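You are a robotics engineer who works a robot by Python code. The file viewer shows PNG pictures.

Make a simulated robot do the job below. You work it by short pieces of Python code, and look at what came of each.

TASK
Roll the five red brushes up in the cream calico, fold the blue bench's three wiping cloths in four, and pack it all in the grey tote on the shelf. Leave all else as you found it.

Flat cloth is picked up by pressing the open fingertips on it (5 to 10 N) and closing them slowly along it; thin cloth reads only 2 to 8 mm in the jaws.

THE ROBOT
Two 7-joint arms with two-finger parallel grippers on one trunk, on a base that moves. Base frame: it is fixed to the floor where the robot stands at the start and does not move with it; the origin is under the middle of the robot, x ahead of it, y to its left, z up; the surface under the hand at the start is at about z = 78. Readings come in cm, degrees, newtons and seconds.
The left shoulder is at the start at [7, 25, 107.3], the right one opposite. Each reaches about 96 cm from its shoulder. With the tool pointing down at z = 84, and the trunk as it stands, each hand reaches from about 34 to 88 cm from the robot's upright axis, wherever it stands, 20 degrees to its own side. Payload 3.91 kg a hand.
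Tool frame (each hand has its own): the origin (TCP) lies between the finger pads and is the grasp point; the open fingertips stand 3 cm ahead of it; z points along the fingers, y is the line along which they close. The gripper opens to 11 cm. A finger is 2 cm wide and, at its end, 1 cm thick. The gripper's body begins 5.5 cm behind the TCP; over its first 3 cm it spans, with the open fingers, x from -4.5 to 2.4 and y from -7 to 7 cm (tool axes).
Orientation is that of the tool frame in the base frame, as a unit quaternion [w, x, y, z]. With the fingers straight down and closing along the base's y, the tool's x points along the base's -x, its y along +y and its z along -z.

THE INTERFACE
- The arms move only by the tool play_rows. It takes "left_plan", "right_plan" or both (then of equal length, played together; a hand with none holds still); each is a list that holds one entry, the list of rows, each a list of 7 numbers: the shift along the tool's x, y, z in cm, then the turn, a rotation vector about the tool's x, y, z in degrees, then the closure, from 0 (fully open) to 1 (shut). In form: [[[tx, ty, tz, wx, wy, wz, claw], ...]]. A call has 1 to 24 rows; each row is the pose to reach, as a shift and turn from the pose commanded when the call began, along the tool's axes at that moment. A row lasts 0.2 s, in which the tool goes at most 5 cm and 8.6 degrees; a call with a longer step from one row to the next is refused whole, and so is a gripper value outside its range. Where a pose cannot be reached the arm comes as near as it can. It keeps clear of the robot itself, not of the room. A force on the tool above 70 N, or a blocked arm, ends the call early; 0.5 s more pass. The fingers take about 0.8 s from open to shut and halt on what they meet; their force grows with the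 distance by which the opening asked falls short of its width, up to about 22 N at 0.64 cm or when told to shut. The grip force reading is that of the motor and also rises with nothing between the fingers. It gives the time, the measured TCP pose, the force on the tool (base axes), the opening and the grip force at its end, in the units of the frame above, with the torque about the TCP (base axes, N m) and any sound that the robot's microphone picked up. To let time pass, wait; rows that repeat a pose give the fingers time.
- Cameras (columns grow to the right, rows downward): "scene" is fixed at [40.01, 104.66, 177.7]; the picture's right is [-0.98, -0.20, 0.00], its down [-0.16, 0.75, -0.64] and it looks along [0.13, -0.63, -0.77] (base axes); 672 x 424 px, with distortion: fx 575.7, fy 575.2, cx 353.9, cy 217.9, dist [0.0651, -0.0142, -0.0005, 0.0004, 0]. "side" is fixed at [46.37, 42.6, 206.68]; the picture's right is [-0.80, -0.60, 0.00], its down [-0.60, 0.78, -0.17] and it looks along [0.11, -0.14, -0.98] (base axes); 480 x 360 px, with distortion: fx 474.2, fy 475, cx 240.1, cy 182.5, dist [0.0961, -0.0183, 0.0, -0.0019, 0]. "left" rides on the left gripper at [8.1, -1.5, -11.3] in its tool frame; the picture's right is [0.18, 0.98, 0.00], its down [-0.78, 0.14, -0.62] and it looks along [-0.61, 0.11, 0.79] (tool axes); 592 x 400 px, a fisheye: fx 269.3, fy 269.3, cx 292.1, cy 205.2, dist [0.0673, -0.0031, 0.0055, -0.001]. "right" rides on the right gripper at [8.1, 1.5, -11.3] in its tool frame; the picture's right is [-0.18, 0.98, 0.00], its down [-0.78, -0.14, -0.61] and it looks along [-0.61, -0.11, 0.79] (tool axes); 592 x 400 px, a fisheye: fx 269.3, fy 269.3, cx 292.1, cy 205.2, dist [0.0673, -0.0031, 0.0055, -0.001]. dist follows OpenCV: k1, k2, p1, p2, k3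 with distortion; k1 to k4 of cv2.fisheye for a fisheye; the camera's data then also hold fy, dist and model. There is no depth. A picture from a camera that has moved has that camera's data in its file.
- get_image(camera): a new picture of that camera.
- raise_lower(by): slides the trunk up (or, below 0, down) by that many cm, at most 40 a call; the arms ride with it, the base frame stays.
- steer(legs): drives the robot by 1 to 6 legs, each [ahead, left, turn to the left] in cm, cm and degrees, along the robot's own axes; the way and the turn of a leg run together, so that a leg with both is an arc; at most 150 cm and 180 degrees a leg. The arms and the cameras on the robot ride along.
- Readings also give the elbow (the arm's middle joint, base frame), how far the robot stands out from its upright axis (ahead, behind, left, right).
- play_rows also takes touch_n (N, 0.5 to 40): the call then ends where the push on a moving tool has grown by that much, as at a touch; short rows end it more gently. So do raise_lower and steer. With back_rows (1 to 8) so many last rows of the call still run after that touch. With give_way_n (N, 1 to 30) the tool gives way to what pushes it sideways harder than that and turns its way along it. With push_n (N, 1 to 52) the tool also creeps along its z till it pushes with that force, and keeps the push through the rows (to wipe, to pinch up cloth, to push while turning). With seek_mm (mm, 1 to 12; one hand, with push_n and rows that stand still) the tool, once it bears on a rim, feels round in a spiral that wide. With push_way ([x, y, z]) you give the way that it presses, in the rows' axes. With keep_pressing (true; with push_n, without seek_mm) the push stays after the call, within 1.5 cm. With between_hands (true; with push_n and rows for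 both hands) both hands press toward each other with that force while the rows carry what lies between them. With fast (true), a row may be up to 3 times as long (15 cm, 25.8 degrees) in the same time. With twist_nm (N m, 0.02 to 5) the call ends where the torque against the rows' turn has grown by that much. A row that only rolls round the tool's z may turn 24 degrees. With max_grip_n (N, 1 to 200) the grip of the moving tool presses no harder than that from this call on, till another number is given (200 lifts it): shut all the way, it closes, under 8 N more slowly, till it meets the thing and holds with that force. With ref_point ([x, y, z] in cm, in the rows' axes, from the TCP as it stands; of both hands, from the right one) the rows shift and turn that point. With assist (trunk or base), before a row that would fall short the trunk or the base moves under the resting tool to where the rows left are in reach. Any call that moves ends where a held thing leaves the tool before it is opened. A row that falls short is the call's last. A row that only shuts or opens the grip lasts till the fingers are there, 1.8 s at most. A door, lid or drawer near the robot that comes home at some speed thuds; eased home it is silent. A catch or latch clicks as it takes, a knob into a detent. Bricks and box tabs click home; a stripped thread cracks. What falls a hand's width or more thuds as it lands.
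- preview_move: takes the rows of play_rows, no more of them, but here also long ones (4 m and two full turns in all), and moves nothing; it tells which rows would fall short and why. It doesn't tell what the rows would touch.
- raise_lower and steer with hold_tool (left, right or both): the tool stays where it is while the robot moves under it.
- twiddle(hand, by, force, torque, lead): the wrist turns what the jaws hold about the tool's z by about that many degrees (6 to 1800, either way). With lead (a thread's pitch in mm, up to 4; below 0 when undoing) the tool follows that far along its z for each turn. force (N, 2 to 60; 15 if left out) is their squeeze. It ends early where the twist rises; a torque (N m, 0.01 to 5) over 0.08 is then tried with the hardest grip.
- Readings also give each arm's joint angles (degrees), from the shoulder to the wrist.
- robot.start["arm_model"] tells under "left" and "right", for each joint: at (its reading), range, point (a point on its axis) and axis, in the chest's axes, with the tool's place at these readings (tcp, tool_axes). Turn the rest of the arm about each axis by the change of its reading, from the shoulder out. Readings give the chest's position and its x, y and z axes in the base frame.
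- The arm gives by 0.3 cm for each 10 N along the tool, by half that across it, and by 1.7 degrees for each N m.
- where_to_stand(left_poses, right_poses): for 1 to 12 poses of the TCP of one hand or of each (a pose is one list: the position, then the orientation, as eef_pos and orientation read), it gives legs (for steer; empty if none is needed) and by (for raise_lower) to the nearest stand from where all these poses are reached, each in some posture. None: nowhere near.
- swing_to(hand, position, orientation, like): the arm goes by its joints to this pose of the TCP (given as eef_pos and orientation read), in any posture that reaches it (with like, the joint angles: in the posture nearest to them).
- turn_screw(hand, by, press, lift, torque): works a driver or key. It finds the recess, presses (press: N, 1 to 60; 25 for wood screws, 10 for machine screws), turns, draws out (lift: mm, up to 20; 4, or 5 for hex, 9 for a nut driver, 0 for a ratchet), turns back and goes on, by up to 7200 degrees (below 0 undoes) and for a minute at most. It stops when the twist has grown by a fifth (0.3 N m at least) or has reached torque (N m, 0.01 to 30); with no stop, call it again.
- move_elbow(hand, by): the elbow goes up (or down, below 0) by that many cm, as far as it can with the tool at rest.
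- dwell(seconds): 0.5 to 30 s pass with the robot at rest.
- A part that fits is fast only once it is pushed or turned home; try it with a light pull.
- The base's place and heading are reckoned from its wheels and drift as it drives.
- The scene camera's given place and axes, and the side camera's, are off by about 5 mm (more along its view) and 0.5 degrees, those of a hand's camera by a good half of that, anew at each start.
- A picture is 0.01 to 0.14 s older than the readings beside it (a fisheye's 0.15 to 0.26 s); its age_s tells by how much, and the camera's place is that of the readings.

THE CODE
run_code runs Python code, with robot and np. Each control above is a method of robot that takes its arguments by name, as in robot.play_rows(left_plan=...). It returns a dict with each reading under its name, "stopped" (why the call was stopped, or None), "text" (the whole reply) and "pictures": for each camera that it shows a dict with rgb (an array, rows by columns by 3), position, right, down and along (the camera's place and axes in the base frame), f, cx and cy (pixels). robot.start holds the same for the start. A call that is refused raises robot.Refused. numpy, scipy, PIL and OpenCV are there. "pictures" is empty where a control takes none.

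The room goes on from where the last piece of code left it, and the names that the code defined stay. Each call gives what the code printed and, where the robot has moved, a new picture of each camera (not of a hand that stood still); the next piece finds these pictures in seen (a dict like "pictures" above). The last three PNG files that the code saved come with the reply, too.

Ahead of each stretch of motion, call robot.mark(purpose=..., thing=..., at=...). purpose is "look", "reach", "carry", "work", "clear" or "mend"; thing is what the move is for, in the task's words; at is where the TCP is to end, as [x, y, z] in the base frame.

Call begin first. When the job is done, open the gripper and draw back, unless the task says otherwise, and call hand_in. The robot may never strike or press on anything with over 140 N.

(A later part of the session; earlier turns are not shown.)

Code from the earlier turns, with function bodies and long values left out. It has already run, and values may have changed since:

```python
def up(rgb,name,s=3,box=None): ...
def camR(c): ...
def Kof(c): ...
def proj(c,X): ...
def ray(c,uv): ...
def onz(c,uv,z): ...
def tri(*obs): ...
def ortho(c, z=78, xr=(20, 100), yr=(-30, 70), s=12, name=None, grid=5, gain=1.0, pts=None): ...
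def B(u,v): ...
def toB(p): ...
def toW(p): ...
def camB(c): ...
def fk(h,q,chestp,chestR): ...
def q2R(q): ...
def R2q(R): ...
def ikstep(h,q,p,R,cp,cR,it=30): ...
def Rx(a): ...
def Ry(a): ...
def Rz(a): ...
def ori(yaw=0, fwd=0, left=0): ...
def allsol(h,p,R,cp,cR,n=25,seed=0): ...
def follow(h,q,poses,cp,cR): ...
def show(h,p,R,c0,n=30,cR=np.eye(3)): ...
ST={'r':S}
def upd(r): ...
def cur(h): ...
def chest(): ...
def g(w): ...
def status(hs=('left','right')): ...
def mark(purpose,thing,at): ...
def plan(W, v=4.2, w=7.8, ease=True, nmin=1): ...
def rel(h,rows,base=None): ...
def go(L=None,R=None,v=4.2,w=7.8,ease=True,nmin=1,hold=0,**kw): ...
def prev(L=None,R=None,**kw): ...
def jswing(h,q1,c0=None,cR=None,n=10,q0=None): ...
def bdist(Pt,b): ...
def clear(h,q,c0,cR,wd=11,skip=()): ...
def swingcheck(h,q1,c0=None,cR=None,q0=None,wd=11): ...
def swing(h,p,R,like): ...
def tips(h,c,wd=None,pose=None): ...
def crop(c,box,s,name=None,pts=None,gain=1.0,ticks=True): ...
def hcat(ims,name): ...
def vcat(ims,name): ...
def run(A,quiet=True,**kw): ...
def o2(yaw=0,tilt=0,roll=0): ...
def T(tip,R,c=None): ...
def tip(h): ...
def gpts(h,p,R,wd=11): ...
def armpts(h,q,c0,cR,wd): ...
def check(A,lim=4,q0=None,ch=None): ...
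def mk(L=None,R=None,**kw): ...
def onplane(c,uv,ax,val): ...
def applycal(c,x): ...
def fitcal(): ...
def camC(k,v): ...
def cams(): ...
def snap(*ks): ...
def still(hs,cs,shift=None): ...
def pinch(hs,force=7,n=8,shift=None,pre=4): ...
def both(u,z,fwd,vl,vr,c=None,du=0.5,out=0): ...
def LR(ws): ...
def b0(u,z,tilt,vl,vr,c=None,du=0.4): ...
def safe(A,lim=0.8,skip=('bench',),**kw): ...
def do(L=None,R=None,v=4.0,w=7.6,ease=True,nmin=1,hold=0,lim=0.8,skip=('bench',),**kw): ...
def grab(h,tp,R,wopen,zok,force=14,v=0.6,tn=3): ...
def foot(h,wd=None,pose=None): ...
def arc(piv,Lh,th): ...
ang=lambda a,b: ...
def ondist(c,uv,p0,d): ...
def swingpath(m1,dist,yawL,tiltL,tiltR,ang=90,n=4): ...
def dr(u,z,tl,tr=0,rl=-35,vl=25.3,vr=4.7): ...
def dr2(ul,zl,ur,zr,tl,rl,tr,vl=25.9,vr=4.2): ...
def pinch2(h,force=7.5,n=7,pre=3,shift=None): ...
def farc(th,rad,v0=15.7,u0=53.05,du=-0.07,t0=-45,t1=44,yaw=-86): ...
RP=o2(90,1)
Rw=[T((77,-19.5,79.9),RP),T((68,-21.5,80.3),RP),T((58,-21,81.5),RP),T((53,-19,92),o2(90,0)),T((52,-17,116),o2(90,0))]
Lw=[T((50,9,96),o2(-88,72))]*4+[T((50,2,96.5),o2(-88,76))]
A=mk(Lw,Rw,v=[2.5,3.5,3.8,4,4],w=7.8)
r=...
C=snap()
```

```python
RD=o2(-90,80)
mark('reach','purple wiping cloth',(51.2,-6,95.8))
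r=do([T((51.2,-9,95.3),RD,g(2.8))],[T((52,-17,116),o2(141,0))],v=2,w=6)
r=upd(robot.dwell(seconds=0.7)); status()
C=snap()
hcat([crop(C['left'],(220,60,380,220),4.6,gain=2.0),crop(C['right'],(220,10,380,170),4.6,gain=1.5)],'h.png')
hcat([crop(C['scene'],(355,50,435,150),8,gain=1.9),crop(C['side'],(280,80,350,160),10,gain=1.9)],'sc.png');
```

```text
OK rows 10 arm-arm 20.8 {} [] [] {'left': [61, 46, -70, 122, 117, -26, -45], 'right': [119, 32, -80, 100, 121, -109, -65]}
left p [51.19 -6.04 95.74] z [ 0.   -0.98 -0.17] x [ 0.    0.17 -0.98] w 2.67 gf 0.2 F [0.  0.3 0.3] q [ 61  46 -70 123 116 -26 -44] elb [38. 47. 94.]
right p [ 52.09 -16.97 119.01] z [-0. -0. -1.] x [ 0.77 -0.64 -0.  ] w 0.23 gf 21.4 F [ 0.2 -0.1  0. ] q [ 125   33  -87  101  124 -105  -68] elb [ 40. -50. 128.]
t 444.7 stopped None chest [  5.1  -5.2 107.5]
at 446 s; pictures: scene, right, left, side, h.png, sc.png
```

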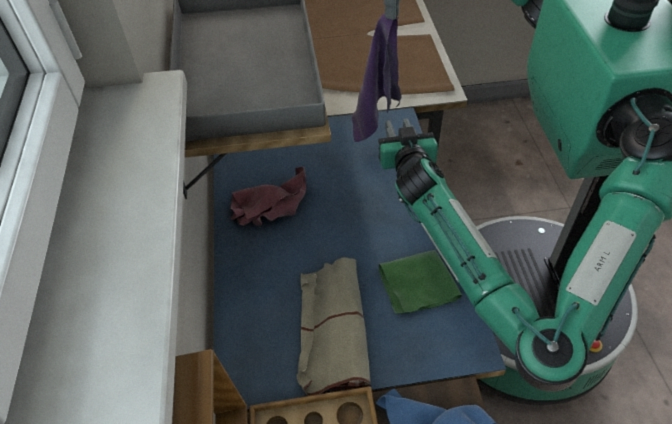

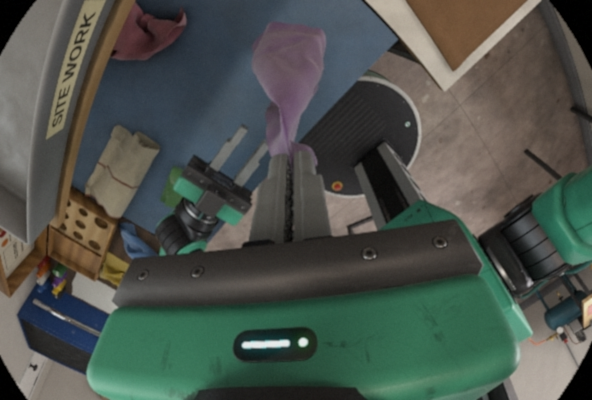

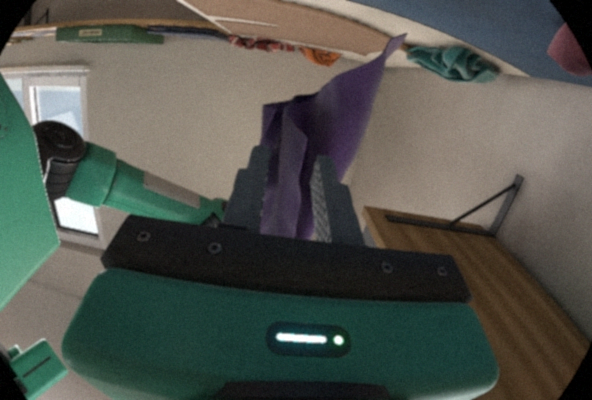

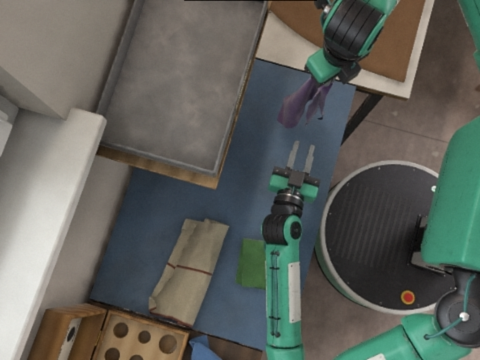

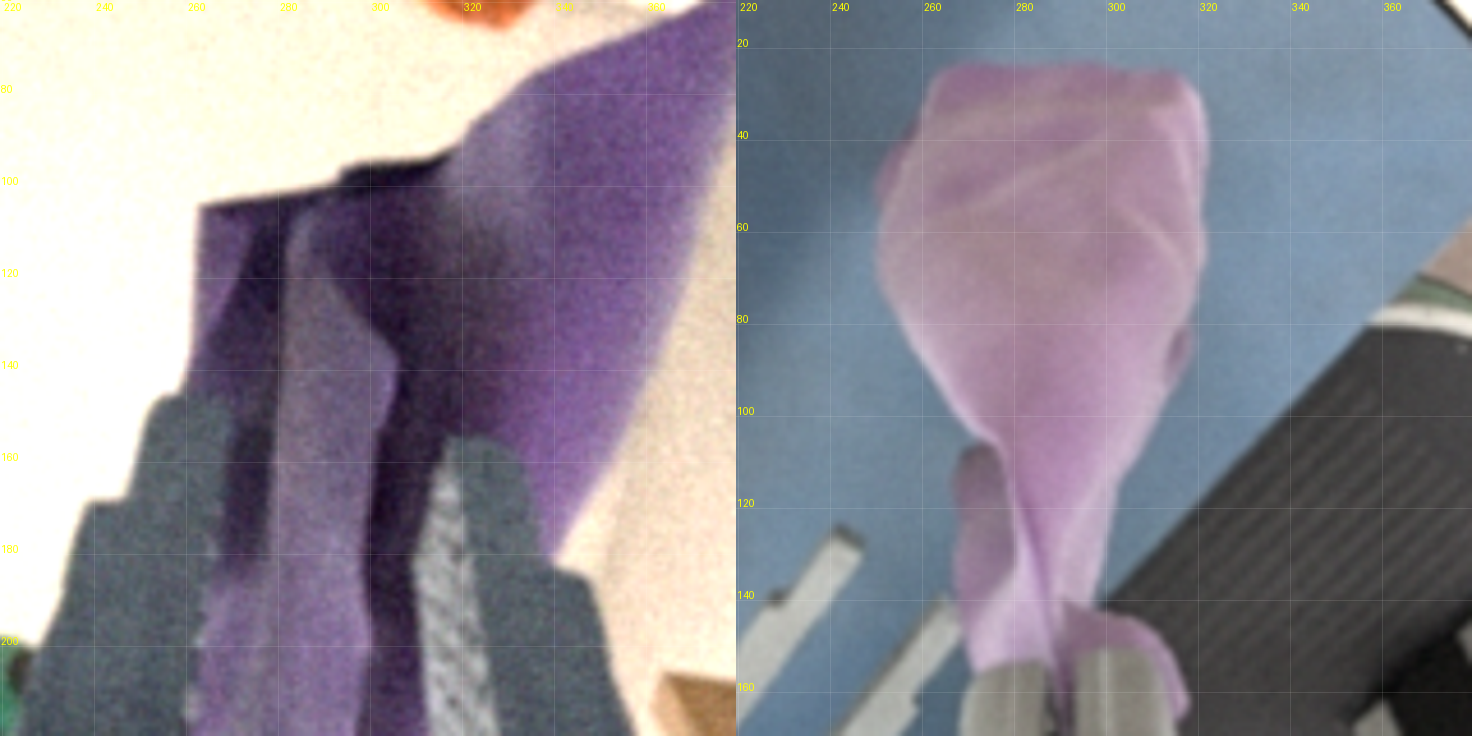

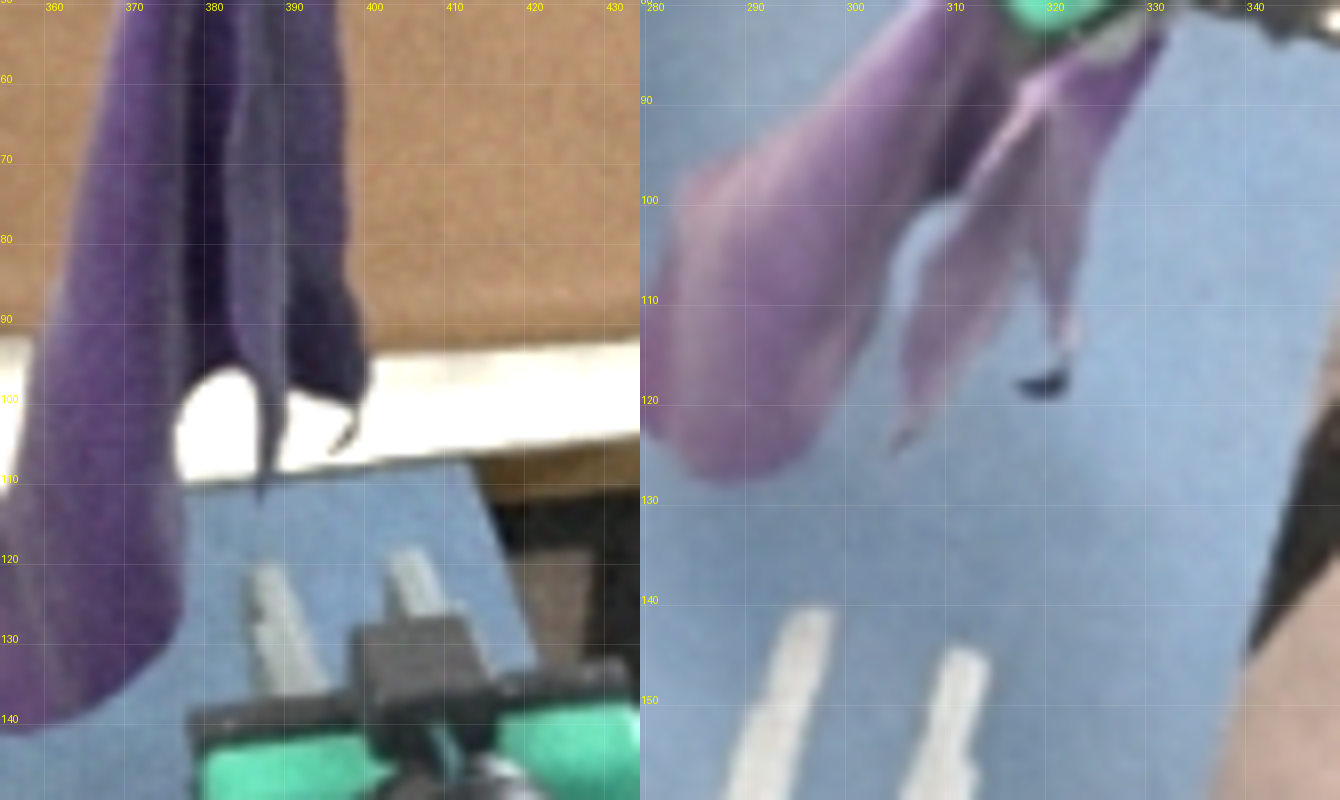

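```python
X=tri((C['left'],(306,137)),(C['scene'],(387,112)),(C['side'],(304.5,125)),(C['right'],(272,106))); print(X)
X2=tri((C['left'],(306,137)),(C['right'],(272,106))); print(X2)
print('tips by side/scene',tri((C['side'],(297,140.5)),(C['scene'],(387,120))),tri((C['side'],(312,144.5)),(C['scene'],(405,118))),foot('left').round(1))
```

```text
(array([ 52.56, -13.55,  94.58]), [0.48, 0.31, 0.42, 0.46])
(array([ 52.17, -13.03,  94.15]), [0.06, 0.06])
tips by side/scene (array([53.75, -8.68, 96.78]), [0.01, 0.01]) (array([49.95, -8.77, 96.78]), [0.12, 0.12]) [[49.9 -9.2 96.2]
 [49.9 -8.8 94.2]
 [48.9 -9.2 96.2]
 [48.9 -8.8 94.2]
 [52.5 -9.2 96.2]
 [52.5 -8.8 94.2]
 [53.5 -9.2 96.2]
 [53.5 -8.8 94.2]]
at 446 s; pictures: none, as the robot has not moved
```

```python
r=do([T((52.1,-11.5,95.3),RD),T((52.0,-15.6,95.2),RD)],None,v=1.7)
status(['left'])
C=snap()
hcat([crop(C['left'],(220,80,380,240),4.6,gain=2.0),crop(C['right'],(220,30,380,190),4.6,gain=1.5)],'h.png')
hcat([crop(C['scene'],(355,50,435,150),8,gain=1.9),crop(C['side'],(280,80,350,160),10,gain=1.9)],'sc.png');
```

```text
OK rows 5 arm-arm 17.5 {} [] [] {'left': [67, 37, -78, 118, 108, -20, -35]}
left p [ 51.94 -12.69  95.73] z [-0.01 -0.98 -0.17] x [ 0.    0.17 -0.98] w 2.67 gf 0.0 F [ 0.7  0.4 -0.2] q [ 68  36 -78 118 108 -20 -35] elb [43. 42. 96.]
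t 447.6 stopped None chest [  5.1  -5.3 107.5]
at 448 s; pictures: scene, left, side, h.png, sc.png
```

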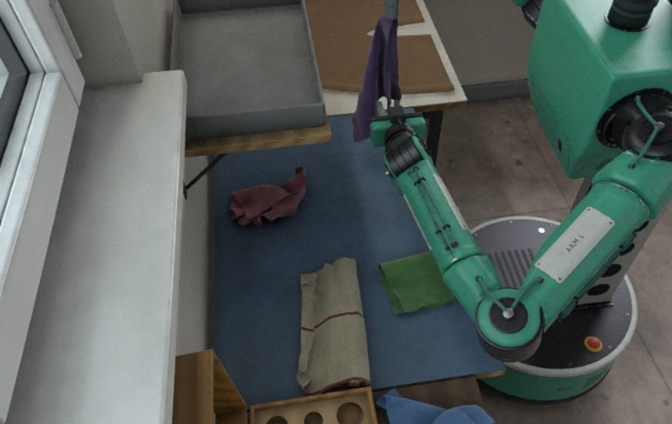

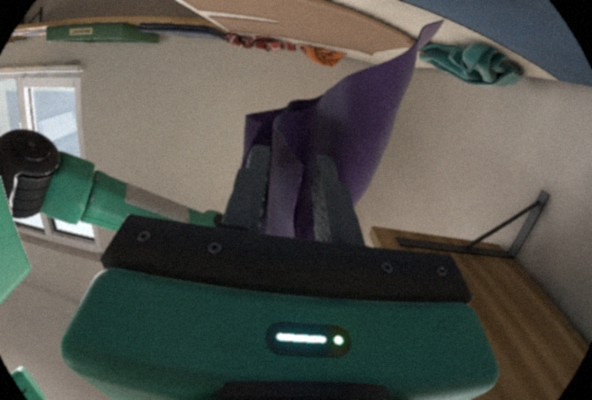

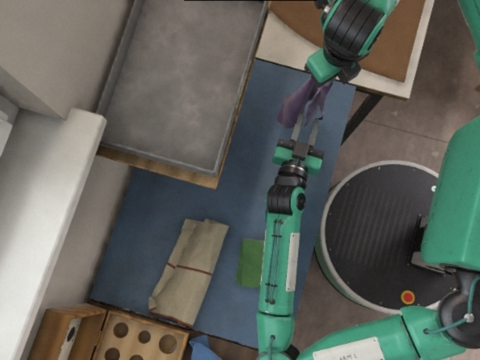

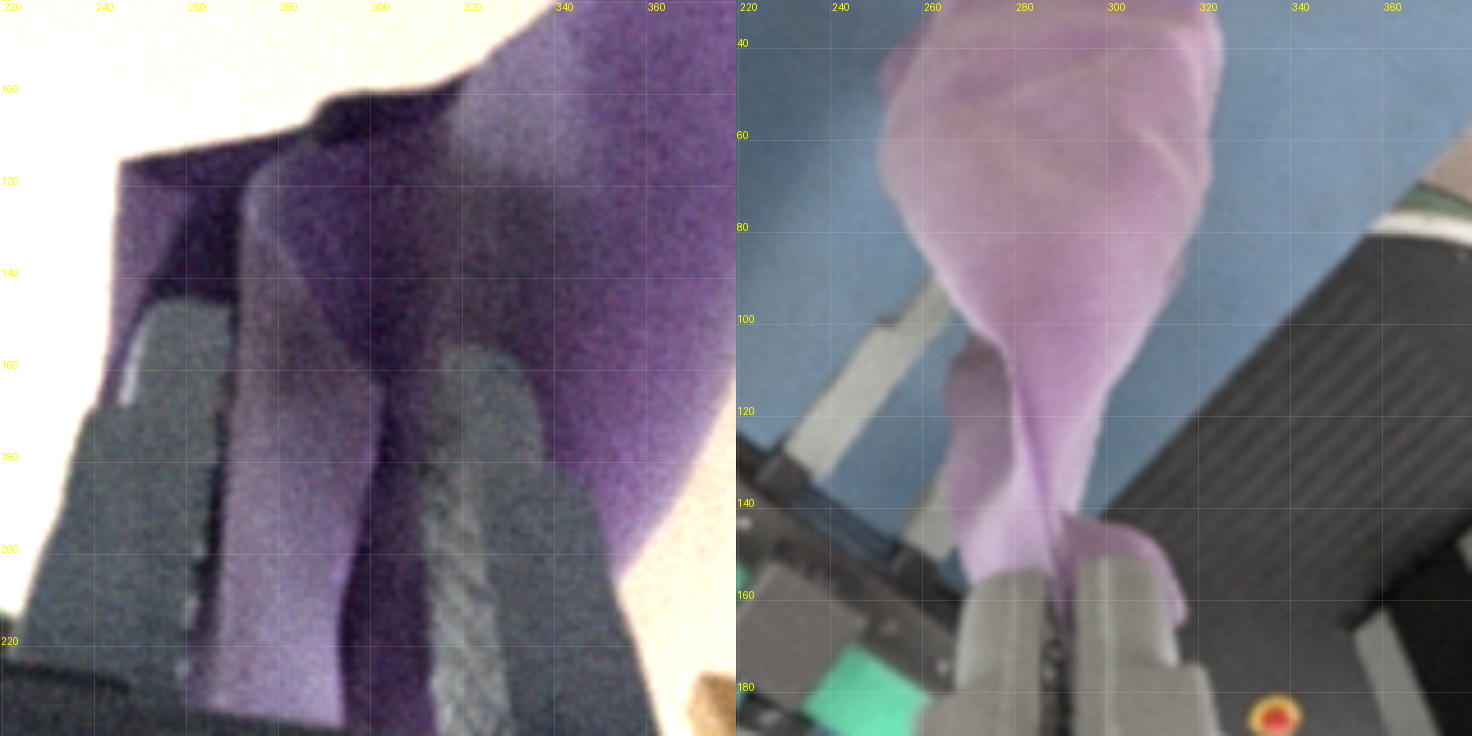

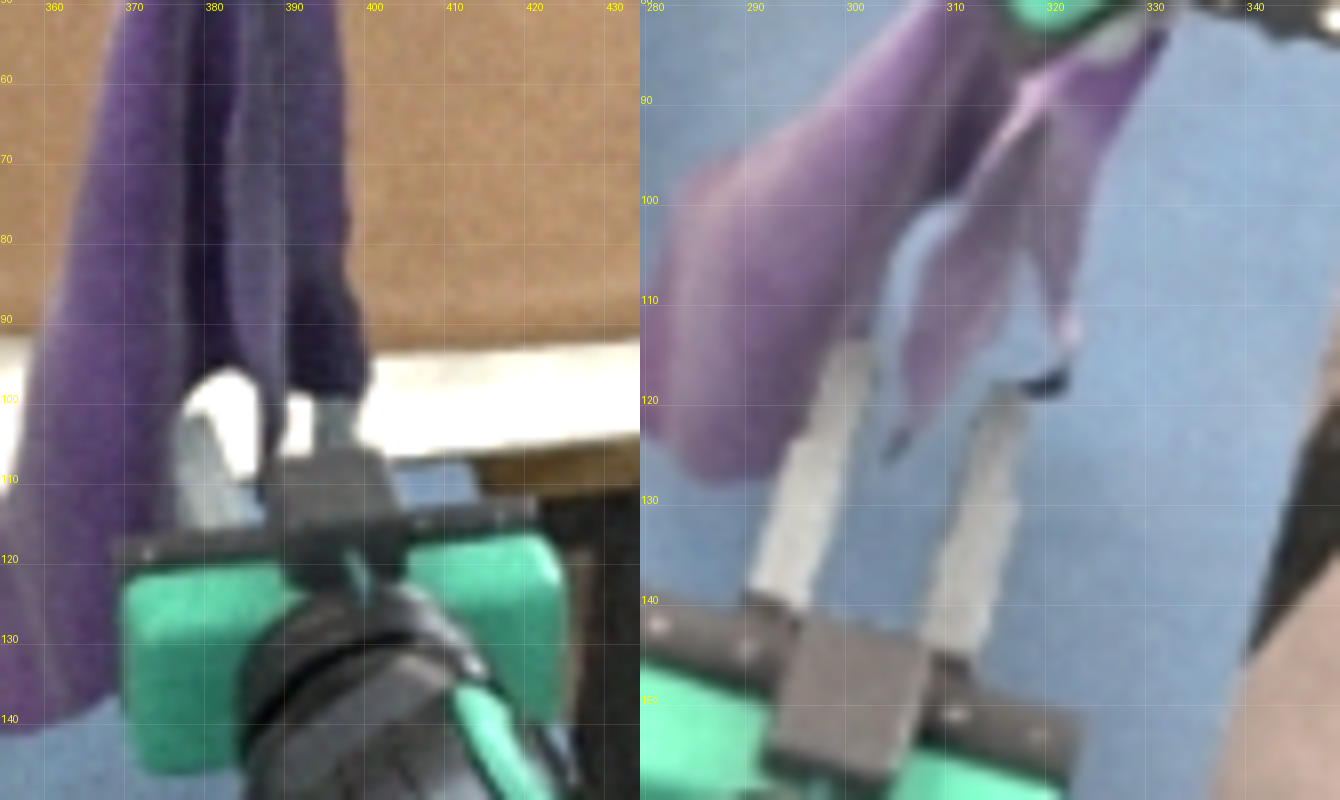

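```python
r=go([T((52.15,-15.7,95.2),RD,1.0)],None,ease=False,nmin=3,hold=3); status(['left'])
assert 0.1<ST['r']['left_gripper_width']<0.6
Lw=[];Rw=[]
m0=(tip('left')+tip('right'))/2; d0=tip('left')-tip('right'); dist=np.linalg.norm(d0); print(dist); d0/=dist; m1=np.array([48.5,-18.5,104.])
for s in (0.25,0.5,0.75,1.0):
    m=m0+(m1-m0)*s; d=d0*np.cos(s*np.pi/2)+np.array([0,1.,0])*np.sin(s*np.pi/2); d*=(dist-0.4-0.3*s)/np.linalg.norm(d)
    Lw.append(T(m+d/2,o2(-90,80-82*s)))
    Rw.append(T(m-d/2,o2(141+39*s,0)))
A=mk(Lw,Rw,v=4,w=7.5)
if safe(A):
    mark('carry','purple wiping cloth',m1+[0,0,3])
    r=run(A); status(); print(tip('left').round(1),tip('right').round(1))
    C=snap()
    hcat([crop(C['left'],(150,30,450,260),2.5,gain=1.6),crop(C['right'],(40,0,400,260),2.3,gain=1.4)],'h.png')
    hcat([crop(C['scene'],(340,0,490,210),4,gain=1.8),crop(C['side'],(260,20,400,200),4.6,gain=1.6)],'sc.png')
```

```text
left p [ 52.17 -12.63  95.65] z [-0.   -0.98 -0.17] x [-0.01  0.17 -0.98] w 0.21 gf 8.2 F [-0.2  0.1  0.2] q [ 68  36 -78 118 108 -20 -34] elb [43. 42. 96.]
t 449.1 stopped None chest [  5.1  -5.3 107.5]
20.927473293593703
OK rows 12 arm-arm 8.3 {} [] [] {'left': [120, 15, -94, 105, 119, -89, -2], 'right': [112, 54, -85, 121, 114, -103, -110]}
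left p [ 48.38  -8.68 106.99] z [ 0.01  0.04 -1.  ] x [-0.    1.    0.04] w 0.21 gf 8.4 F [-0.1  0.  -0.1] q [120  14 -93 106 119 -89   0] elb [ 46.  28. 127.]
right p [ 48.54 -28.63 106.93] z [ 0.  0. -1.] x [1. 0. 0.] w 0.23 gf 22.5 F [ 0.1 -0.3  0.3] q [ 112   55  -84  122  113 -103 -110] elb [ 34. -62. 117.]
t 453.0 stopped None chest [  5.1  -5.4 107.6]
[ 48.4  -8.6 104. ] [ 48.6 -28.6 103.9]
at 454 s; pictures: scene, right, left, side, h.png, sc.png
```

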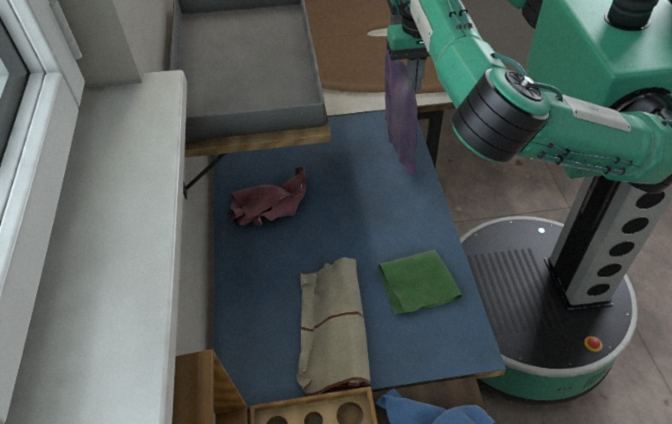

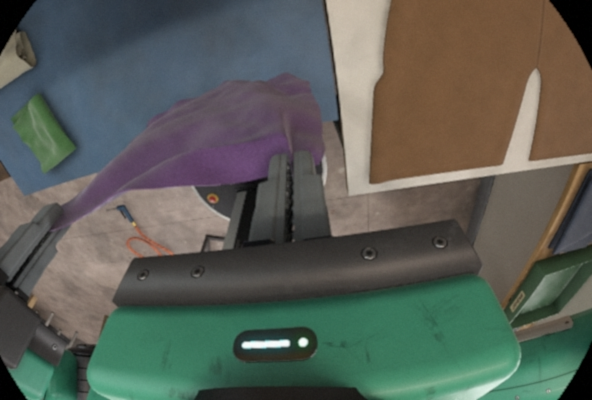

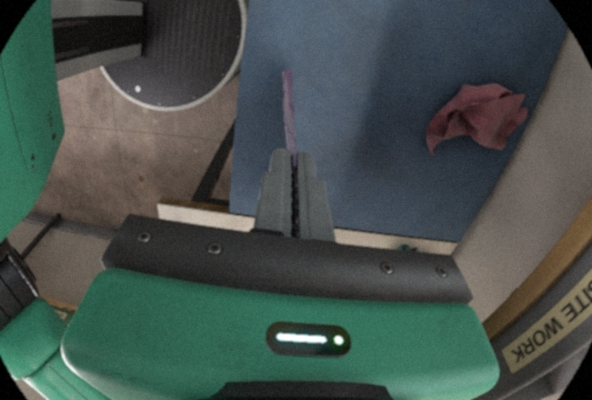

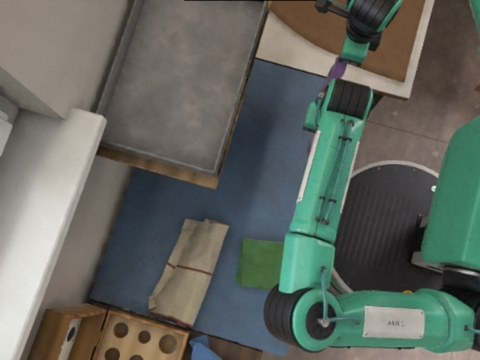

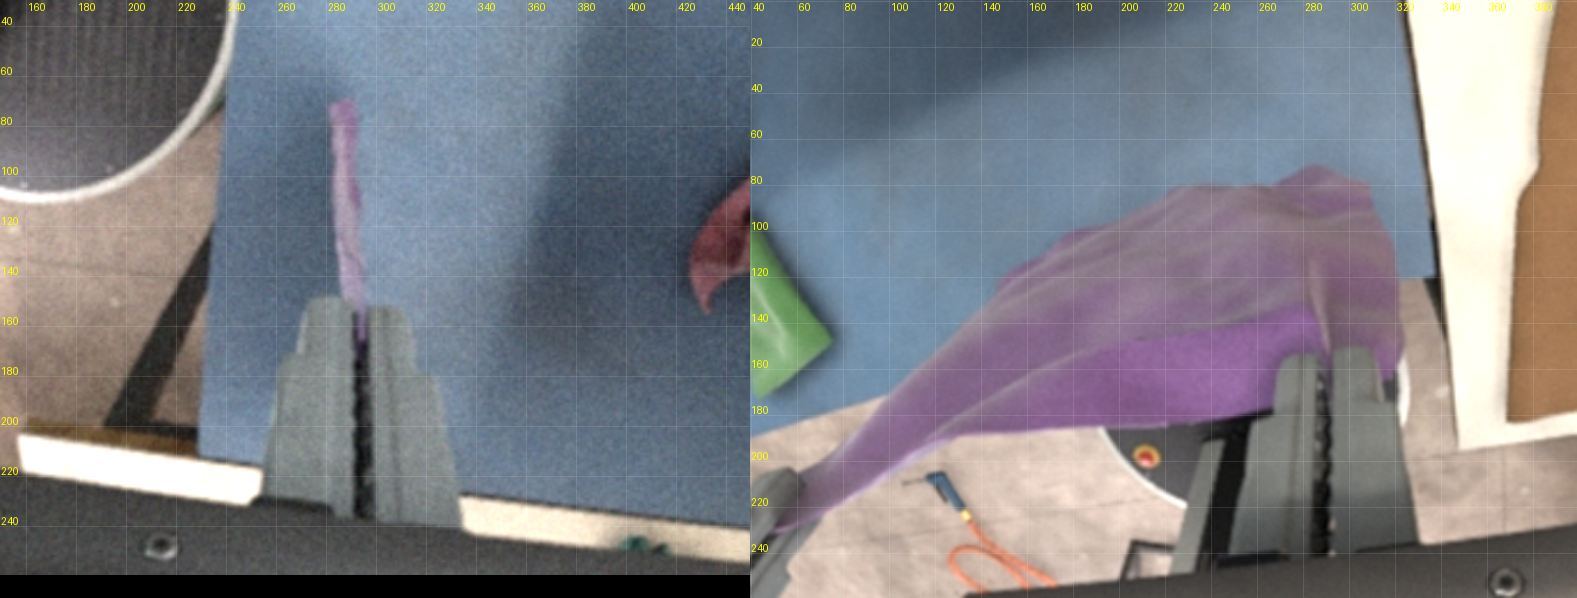

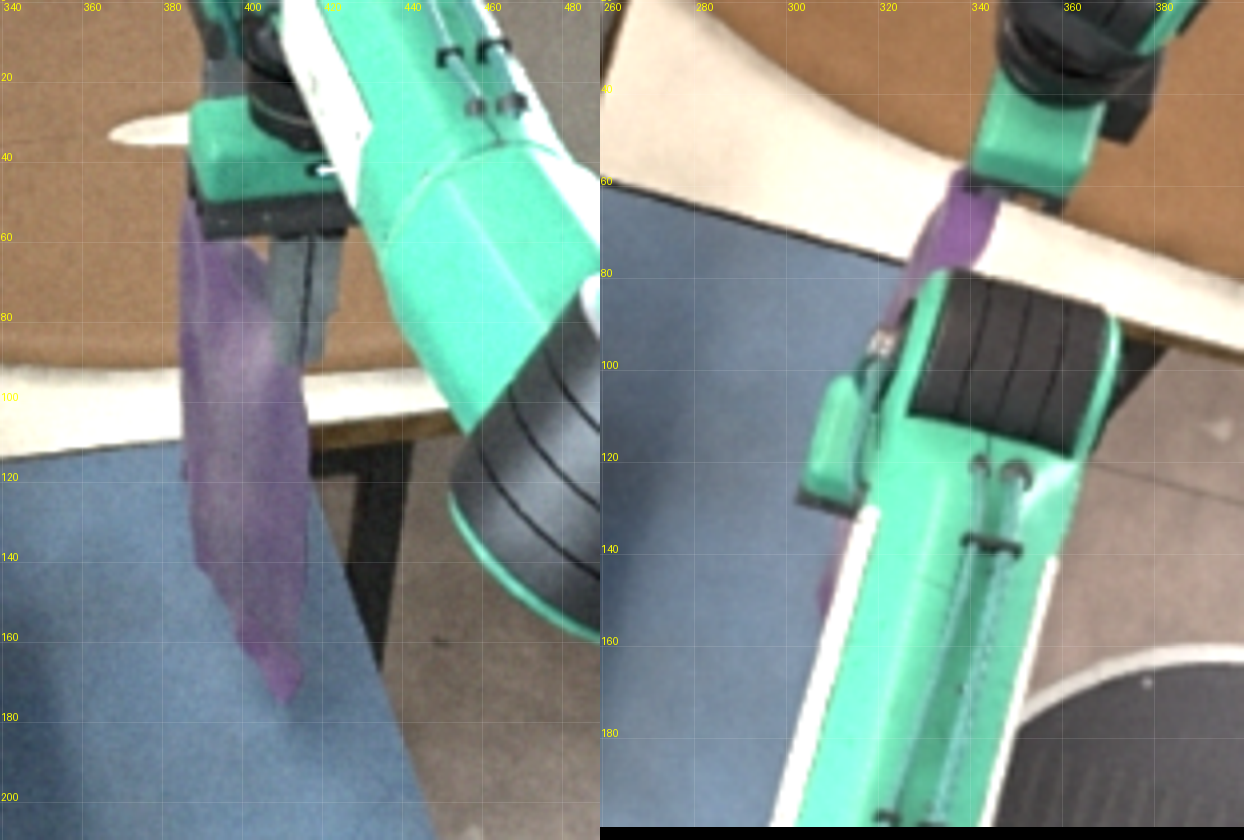

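```python
print(tri((C['left'],(288,70)),(C['scene'],(410,176))))
def dp(u,z,ln,tr,vl=-8.3,vr=-28.8): return T((u,vl,z),Ry(-ln)@o2(-90,-2)),T((u-0.5,vr,z-0.4),o2(180,-tr))
W=[dp(47.3,101.6,0,0),dp(52,97,8,10),dp(56.5,93,16,20),dp(60.5,89.5,22,27)]
L,R=LR(W)
mark('work','fold the purple wiping cloth',(60,-18.5,92))
r=do(L,R,v=2.2)
status(); print(tip('left').round(1),tip('right').round(1))
C=snap()
hcat([crop(C['left'],(130,0,450,260),2.4,gain=1.6),crop(C['right'],(80,0,400,260),2.4,gain=1.5)],'h.png')
hcat([crop(C['scene'],(320,70,470,220),5,gain=1.6),ortho(C['side'],78.3,(40,66),(-36,0),20,gain=1.5,grid=2)],'sc.png');
```

```text
(array([47.94, -5.94, 81.57]), [0.34, 0.34])
OK rows 11 arm-arm 8.3 {} [] [] {'left': [111, 12, -109, 106, 84, -74, 5], 'right': [95, 56, -93, 126, 67, -80, -108]}
left p [59.39 -8.36 92.28] z [ 0.38  0.03 -0.93] x [-0.01  1.    0.03] w 0.21 gf 8.6 F [-0.1  0.4  0.3] q [ 112   12 -109  107   84  -73    5] elb [ 49.  26. 122.]
right p [ 58.5  -28.8   91.73] z [ 0.45 -0.   -0.89] x [0.89 0.   0.45] w 0.23 gf 22.1 F [-0.6  0.1  0.7] q [  97   57  -96  127   68  -79 -107] elb [ 35. -63. 110.]
t 456.2 stopped None chest [  5.1  -5.4 107.4]
[60.5 -8.3 89.5] [ 59.8 -28.8  89. ]
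at 457 s; pictures: scene, right, left, side, h.png, sc.png
```

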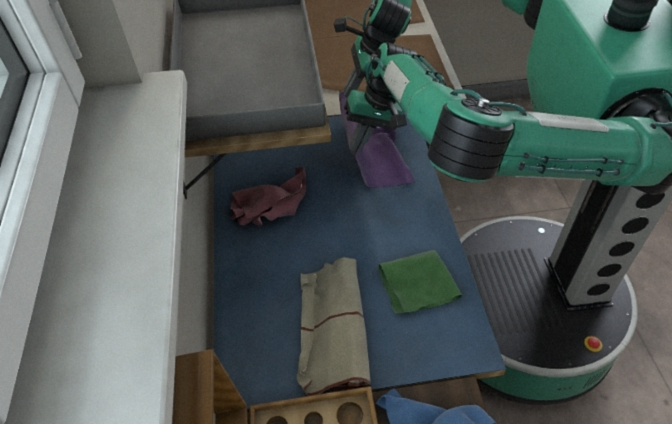

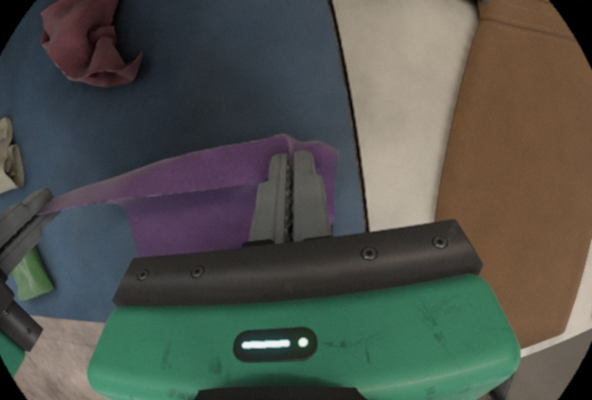

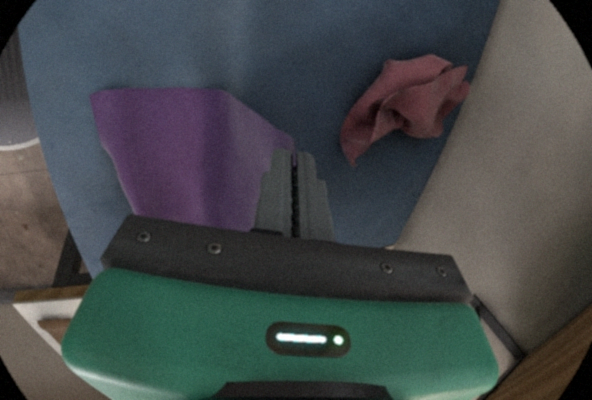

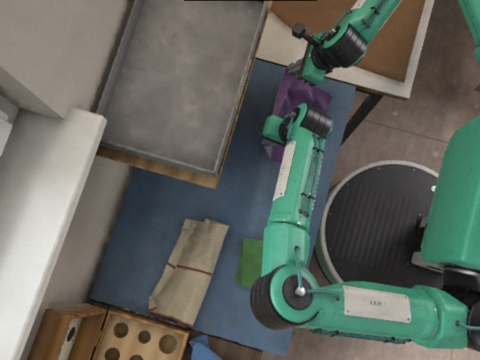

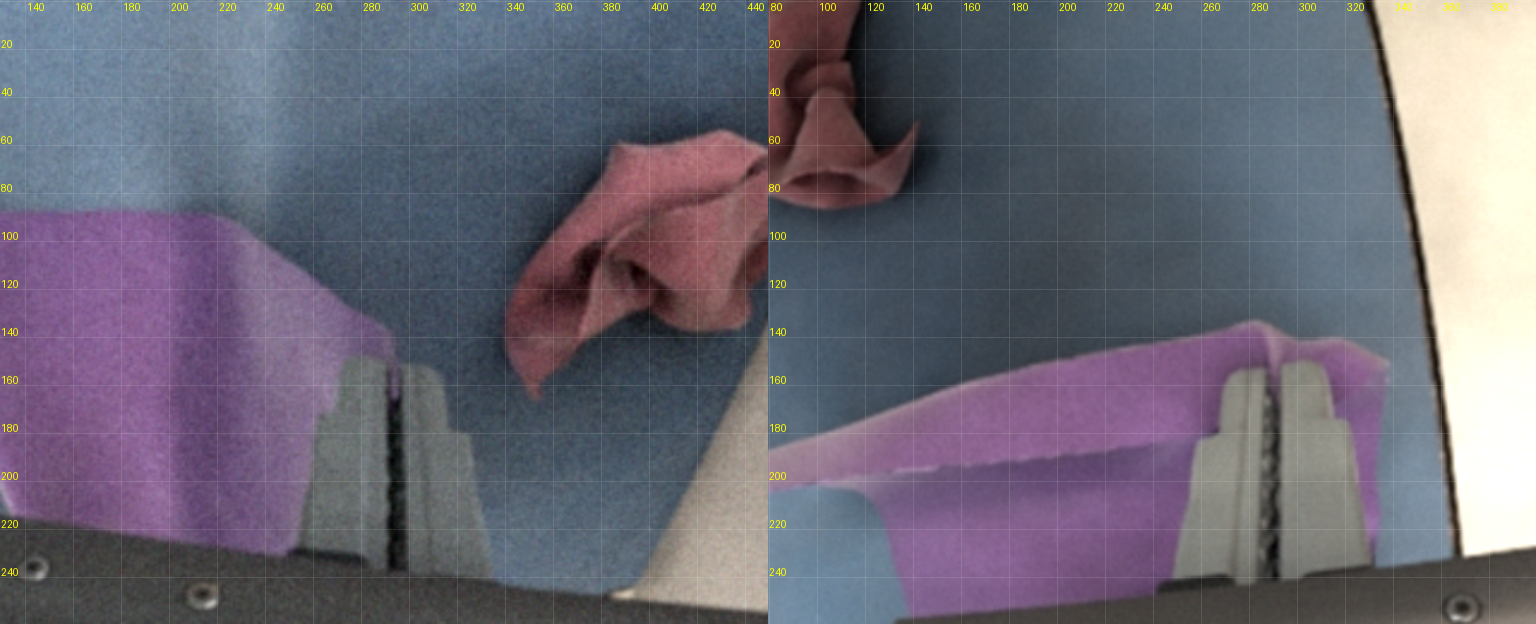

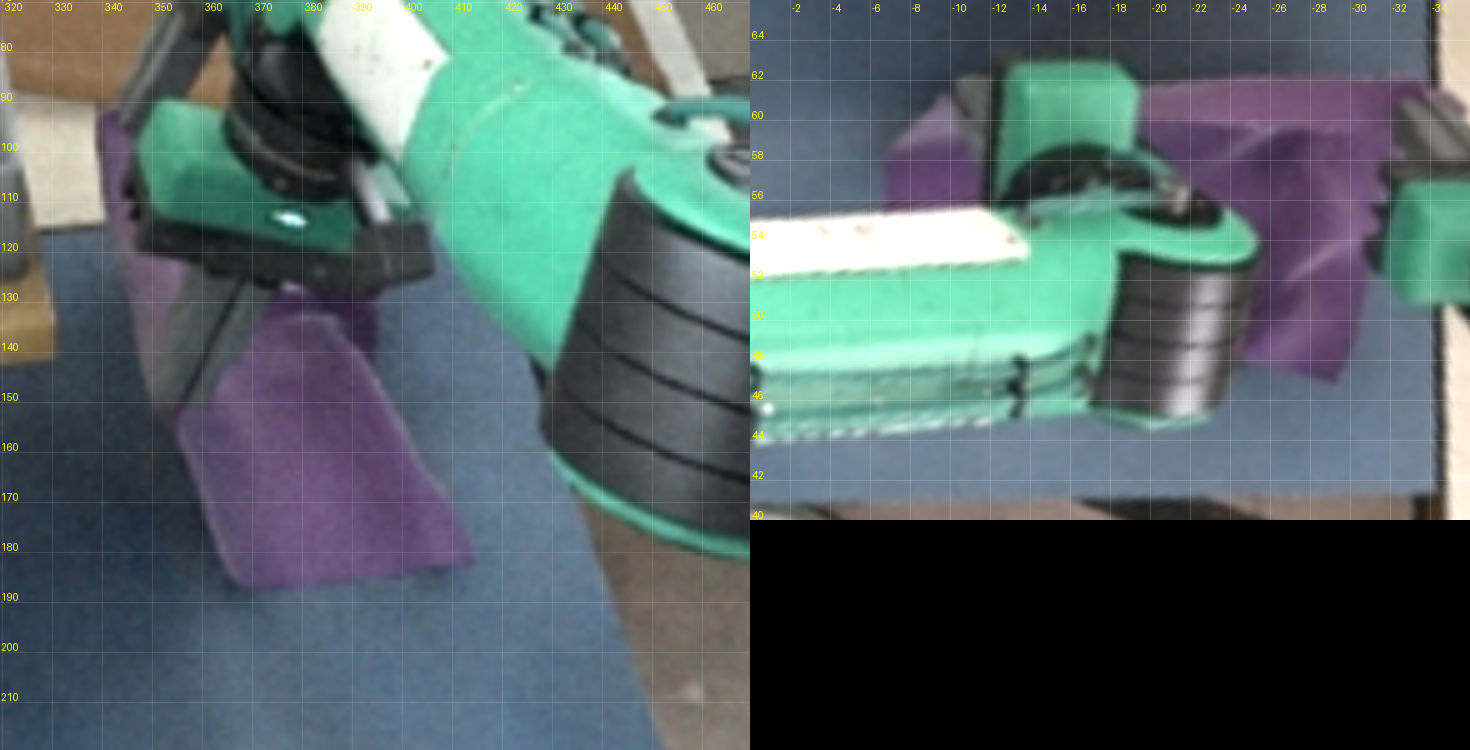

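```python
print(onz(C['left'],(90,94),78.2).round(1),onz(C['scene'],(414,182),78.2).round(1),onz(C['side'],(331,96),78.2).round(1))
hcat([crop(C['left'],(70,70,310,240),3.4,gain=1.8),crop(C['side'],(265,65,345,135),8,gain=2.0)],'h.png');
```

```text
[46.5 -6.5 78.2] [46.8 -7.2 78.2] [ 47.2 -29.5  78.2]
at 457 s; pictures: h.png
```

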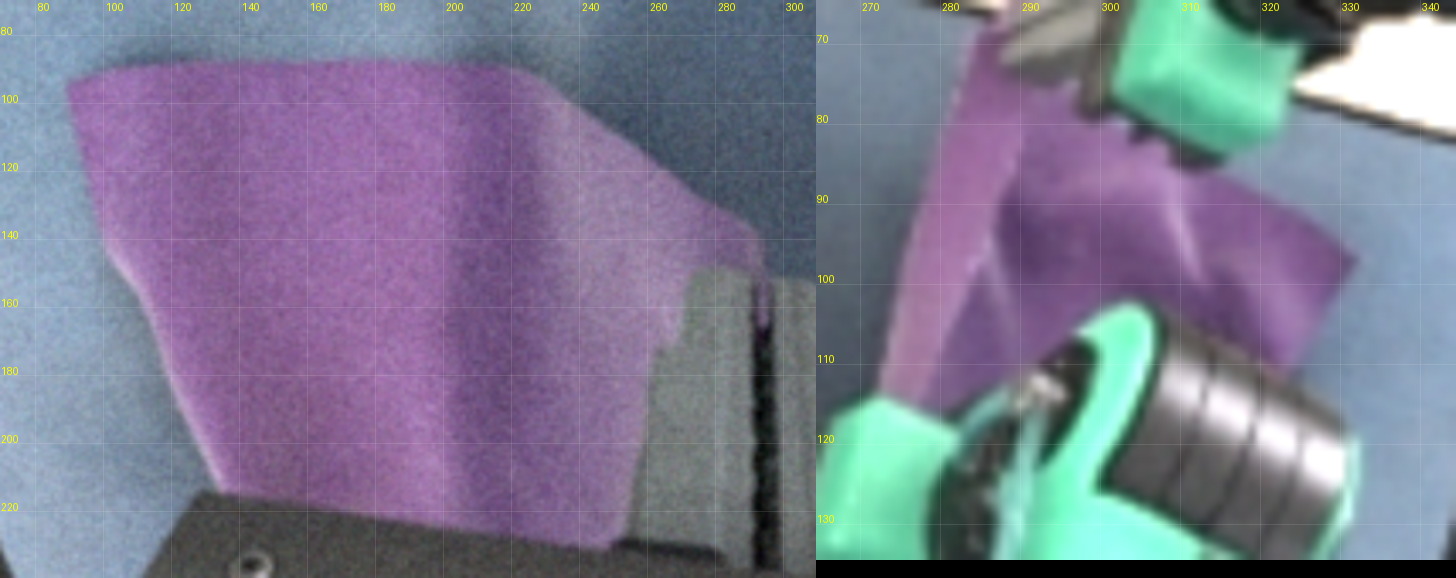

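```python
W=[dp(65.3,88.3,31,35,-8.2,-29.0)]
L,R=LR(W)
r=do(L,R,v=1.3)
status(); print(tip('left').round(1),tip('right').round(1))
C=snap()
hcat([crop(C['left'],(20,60,310,240),3,gain=1.8),crop(C['side'],(255,55,345,155),6,gain=2.0)],'h.png')
crop(C['scene'],(310,70,440,210),6,'sc.png',gain=1.8);
```

```text
OK rows 5 arm-arm 8.8 {} [] [] {'left': [111, 11, -113, 104, 73, -70, 8], 'right': [94, 55, -97, 123, 56, -74, -106]}
left p [63.74 -8.32 90.85] z [ 0.51  0.04 -0.86] x [-0.02  1.    0.03] w 0.21 gf 8.5 F [-0.2  0.2  0. ] q [ 111   11 -113  104   74  -71    8] elb [ 49.  25. 121.]
right p [ 63.15 -28.97  90.42] z [ 0.57  0.   -0.82] x [0.82 0.   0.57] w 0.23 gf 21.8 F [-0.7  0.2  1. ] q [  94   55  -97  123   56  -74 -107] elb [ 36. -62. 109.]
t 458.0 stopped None chest [  5.1  -5.4 107.4]
[65.3 -8.2 88.3] [ 64.9 -29.   88. ]
at 458 s; pictures: scene, right, left, side, h.png, sc.png
```

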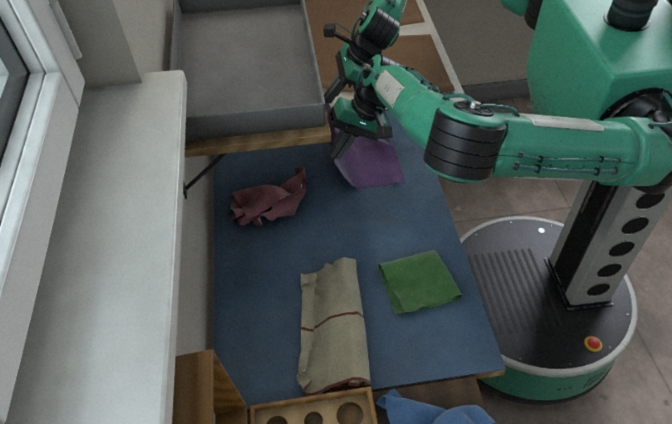

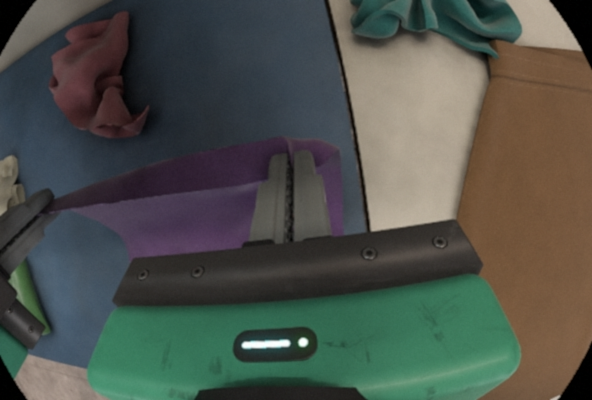

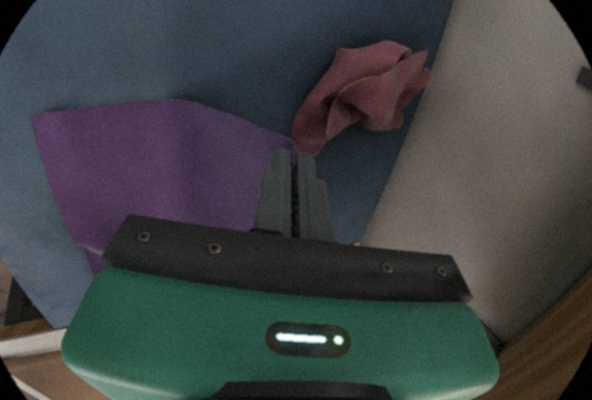

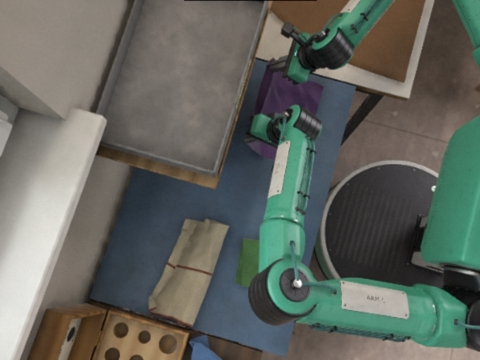

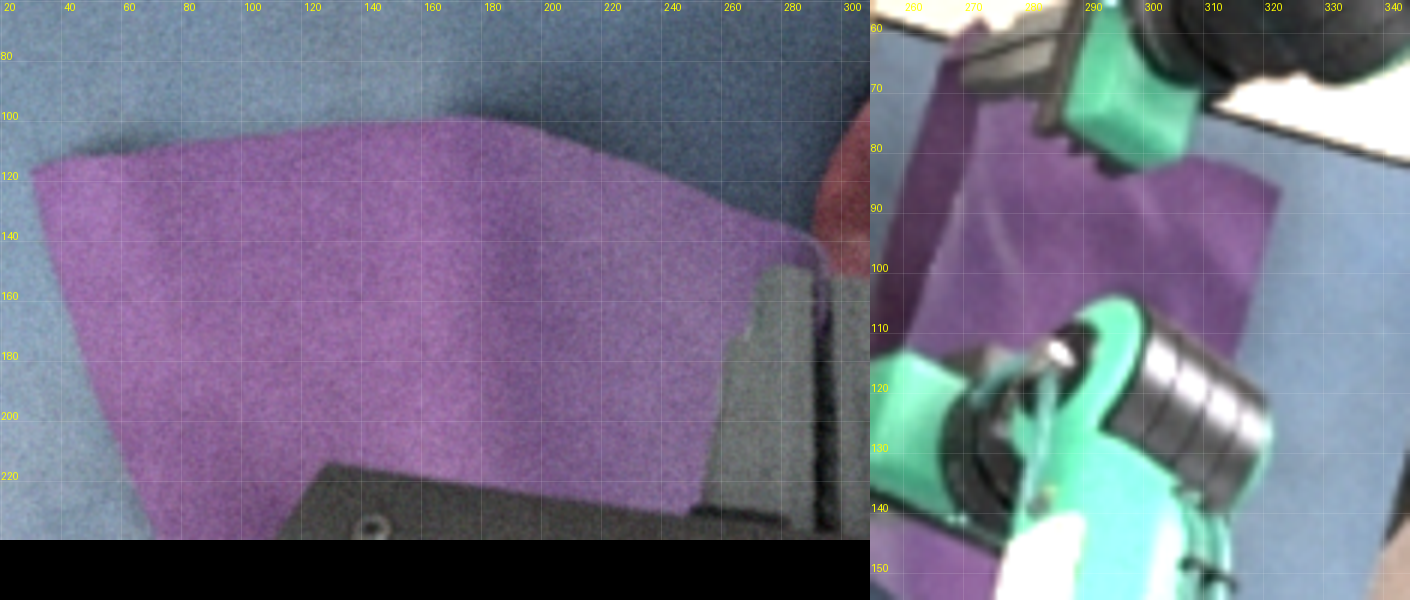

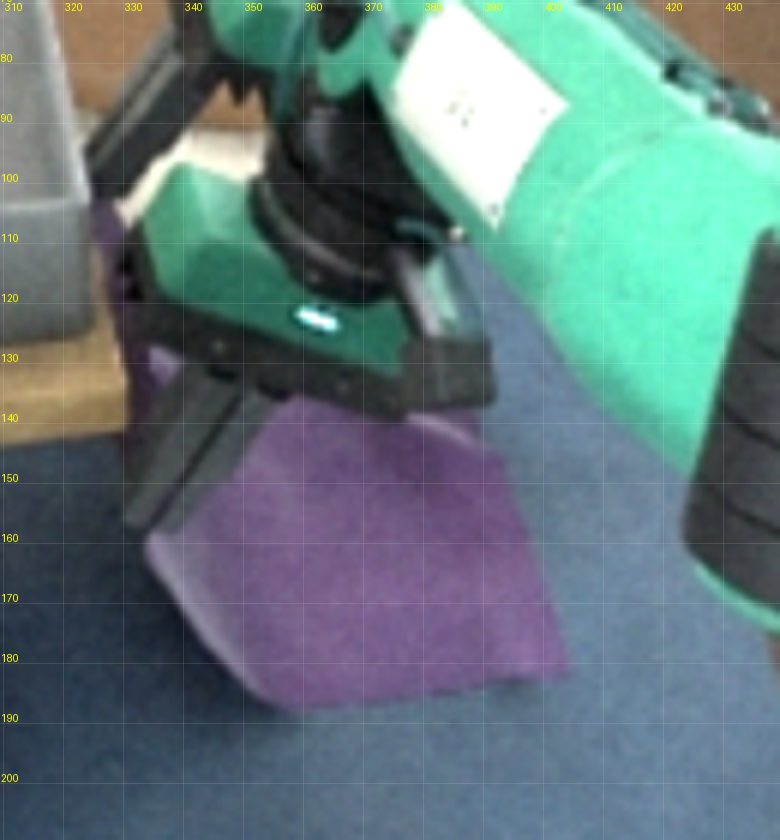

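```python
cl=onz(C['left'],(31,116),78.2); cs_=onz(C['scene'],(404,182),78.2); cr=onz(C['side'],(323,86),78.2); print(cl.round(1),cs_.round(1),cr.round(1))
vl=cl[1]-1.1; vr=vl-20.7
uL=cl[0]+2.3; uR=cr[0]+0.8
def dp2(s,z,ln,tr): return T((65.3+(uL-65.3)*s,vl,z),Ry(-ln)@o2(-90,-2)),T((64.9+(uR-64.9)*s,vr,z-0.2),o2(180,-tr))
W=[dp2(0.2,88.3,27,30),dp2(0.5,86.3,25,24),dp2(0.8,83,25,18),dp2(1.0,80.0,27,15)]
L,R=LR(W)
r=do(L,R,v=2.0)
status(); print(tip('left').round(1),tip('right').round(1))
C=snap()
hcat([crop(C['left'],(130,0,450,260),2.4,gain=1.6),crop(C['right'],(80,0,400,260),2.4,gain=1.5)],'h.png')
hcat([crop(C['scene'],(320,70,470,220),5,gain=1.6),ortho(C['side'],78.3,(44,70),(-36,0),20,gain=1.5,grid=2)],'sc.png');
```

```text
[48.9 -6.8 78.2] [49.2 -7.5 78.2] [ 50.2 -31.7  78.2]
OK rows 10 arm-arm 8.7 {} [] [] {'left': [106, 7, -116, 121, 66, -75, 30], 'right': [89, 58, -101, 133, 67, -79, -102]}
left p [49.83 -7.9  82.59] z [ 0.45  0.04 -0.89] x [-0.02  1.    0.03] w 0.21 gf 8.1 F [ 0.4 -0.1 -0.3] q [ 106    7 -117  121   66  -75   31] elb [ 50.  23. 118.]
right p [ 50.21 -28.56  82.64] z [ 0.26  0.   -0.97] x [ 0.97 -0.    0.26] w 0.23 gf 22.1 F [-0.2 -0.2  0.6] q [  89   59 -101  134   66  -79 -102] elb [ 34. -63. 107.]
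t 460.6 stopped None chest [  5.   -5.4 107.4]
[51.2 -7.8 79.9] [ 51.  -28.6  79.7]
at 461 s; pictures: scene, right, left, side, h.png, sc.png
```

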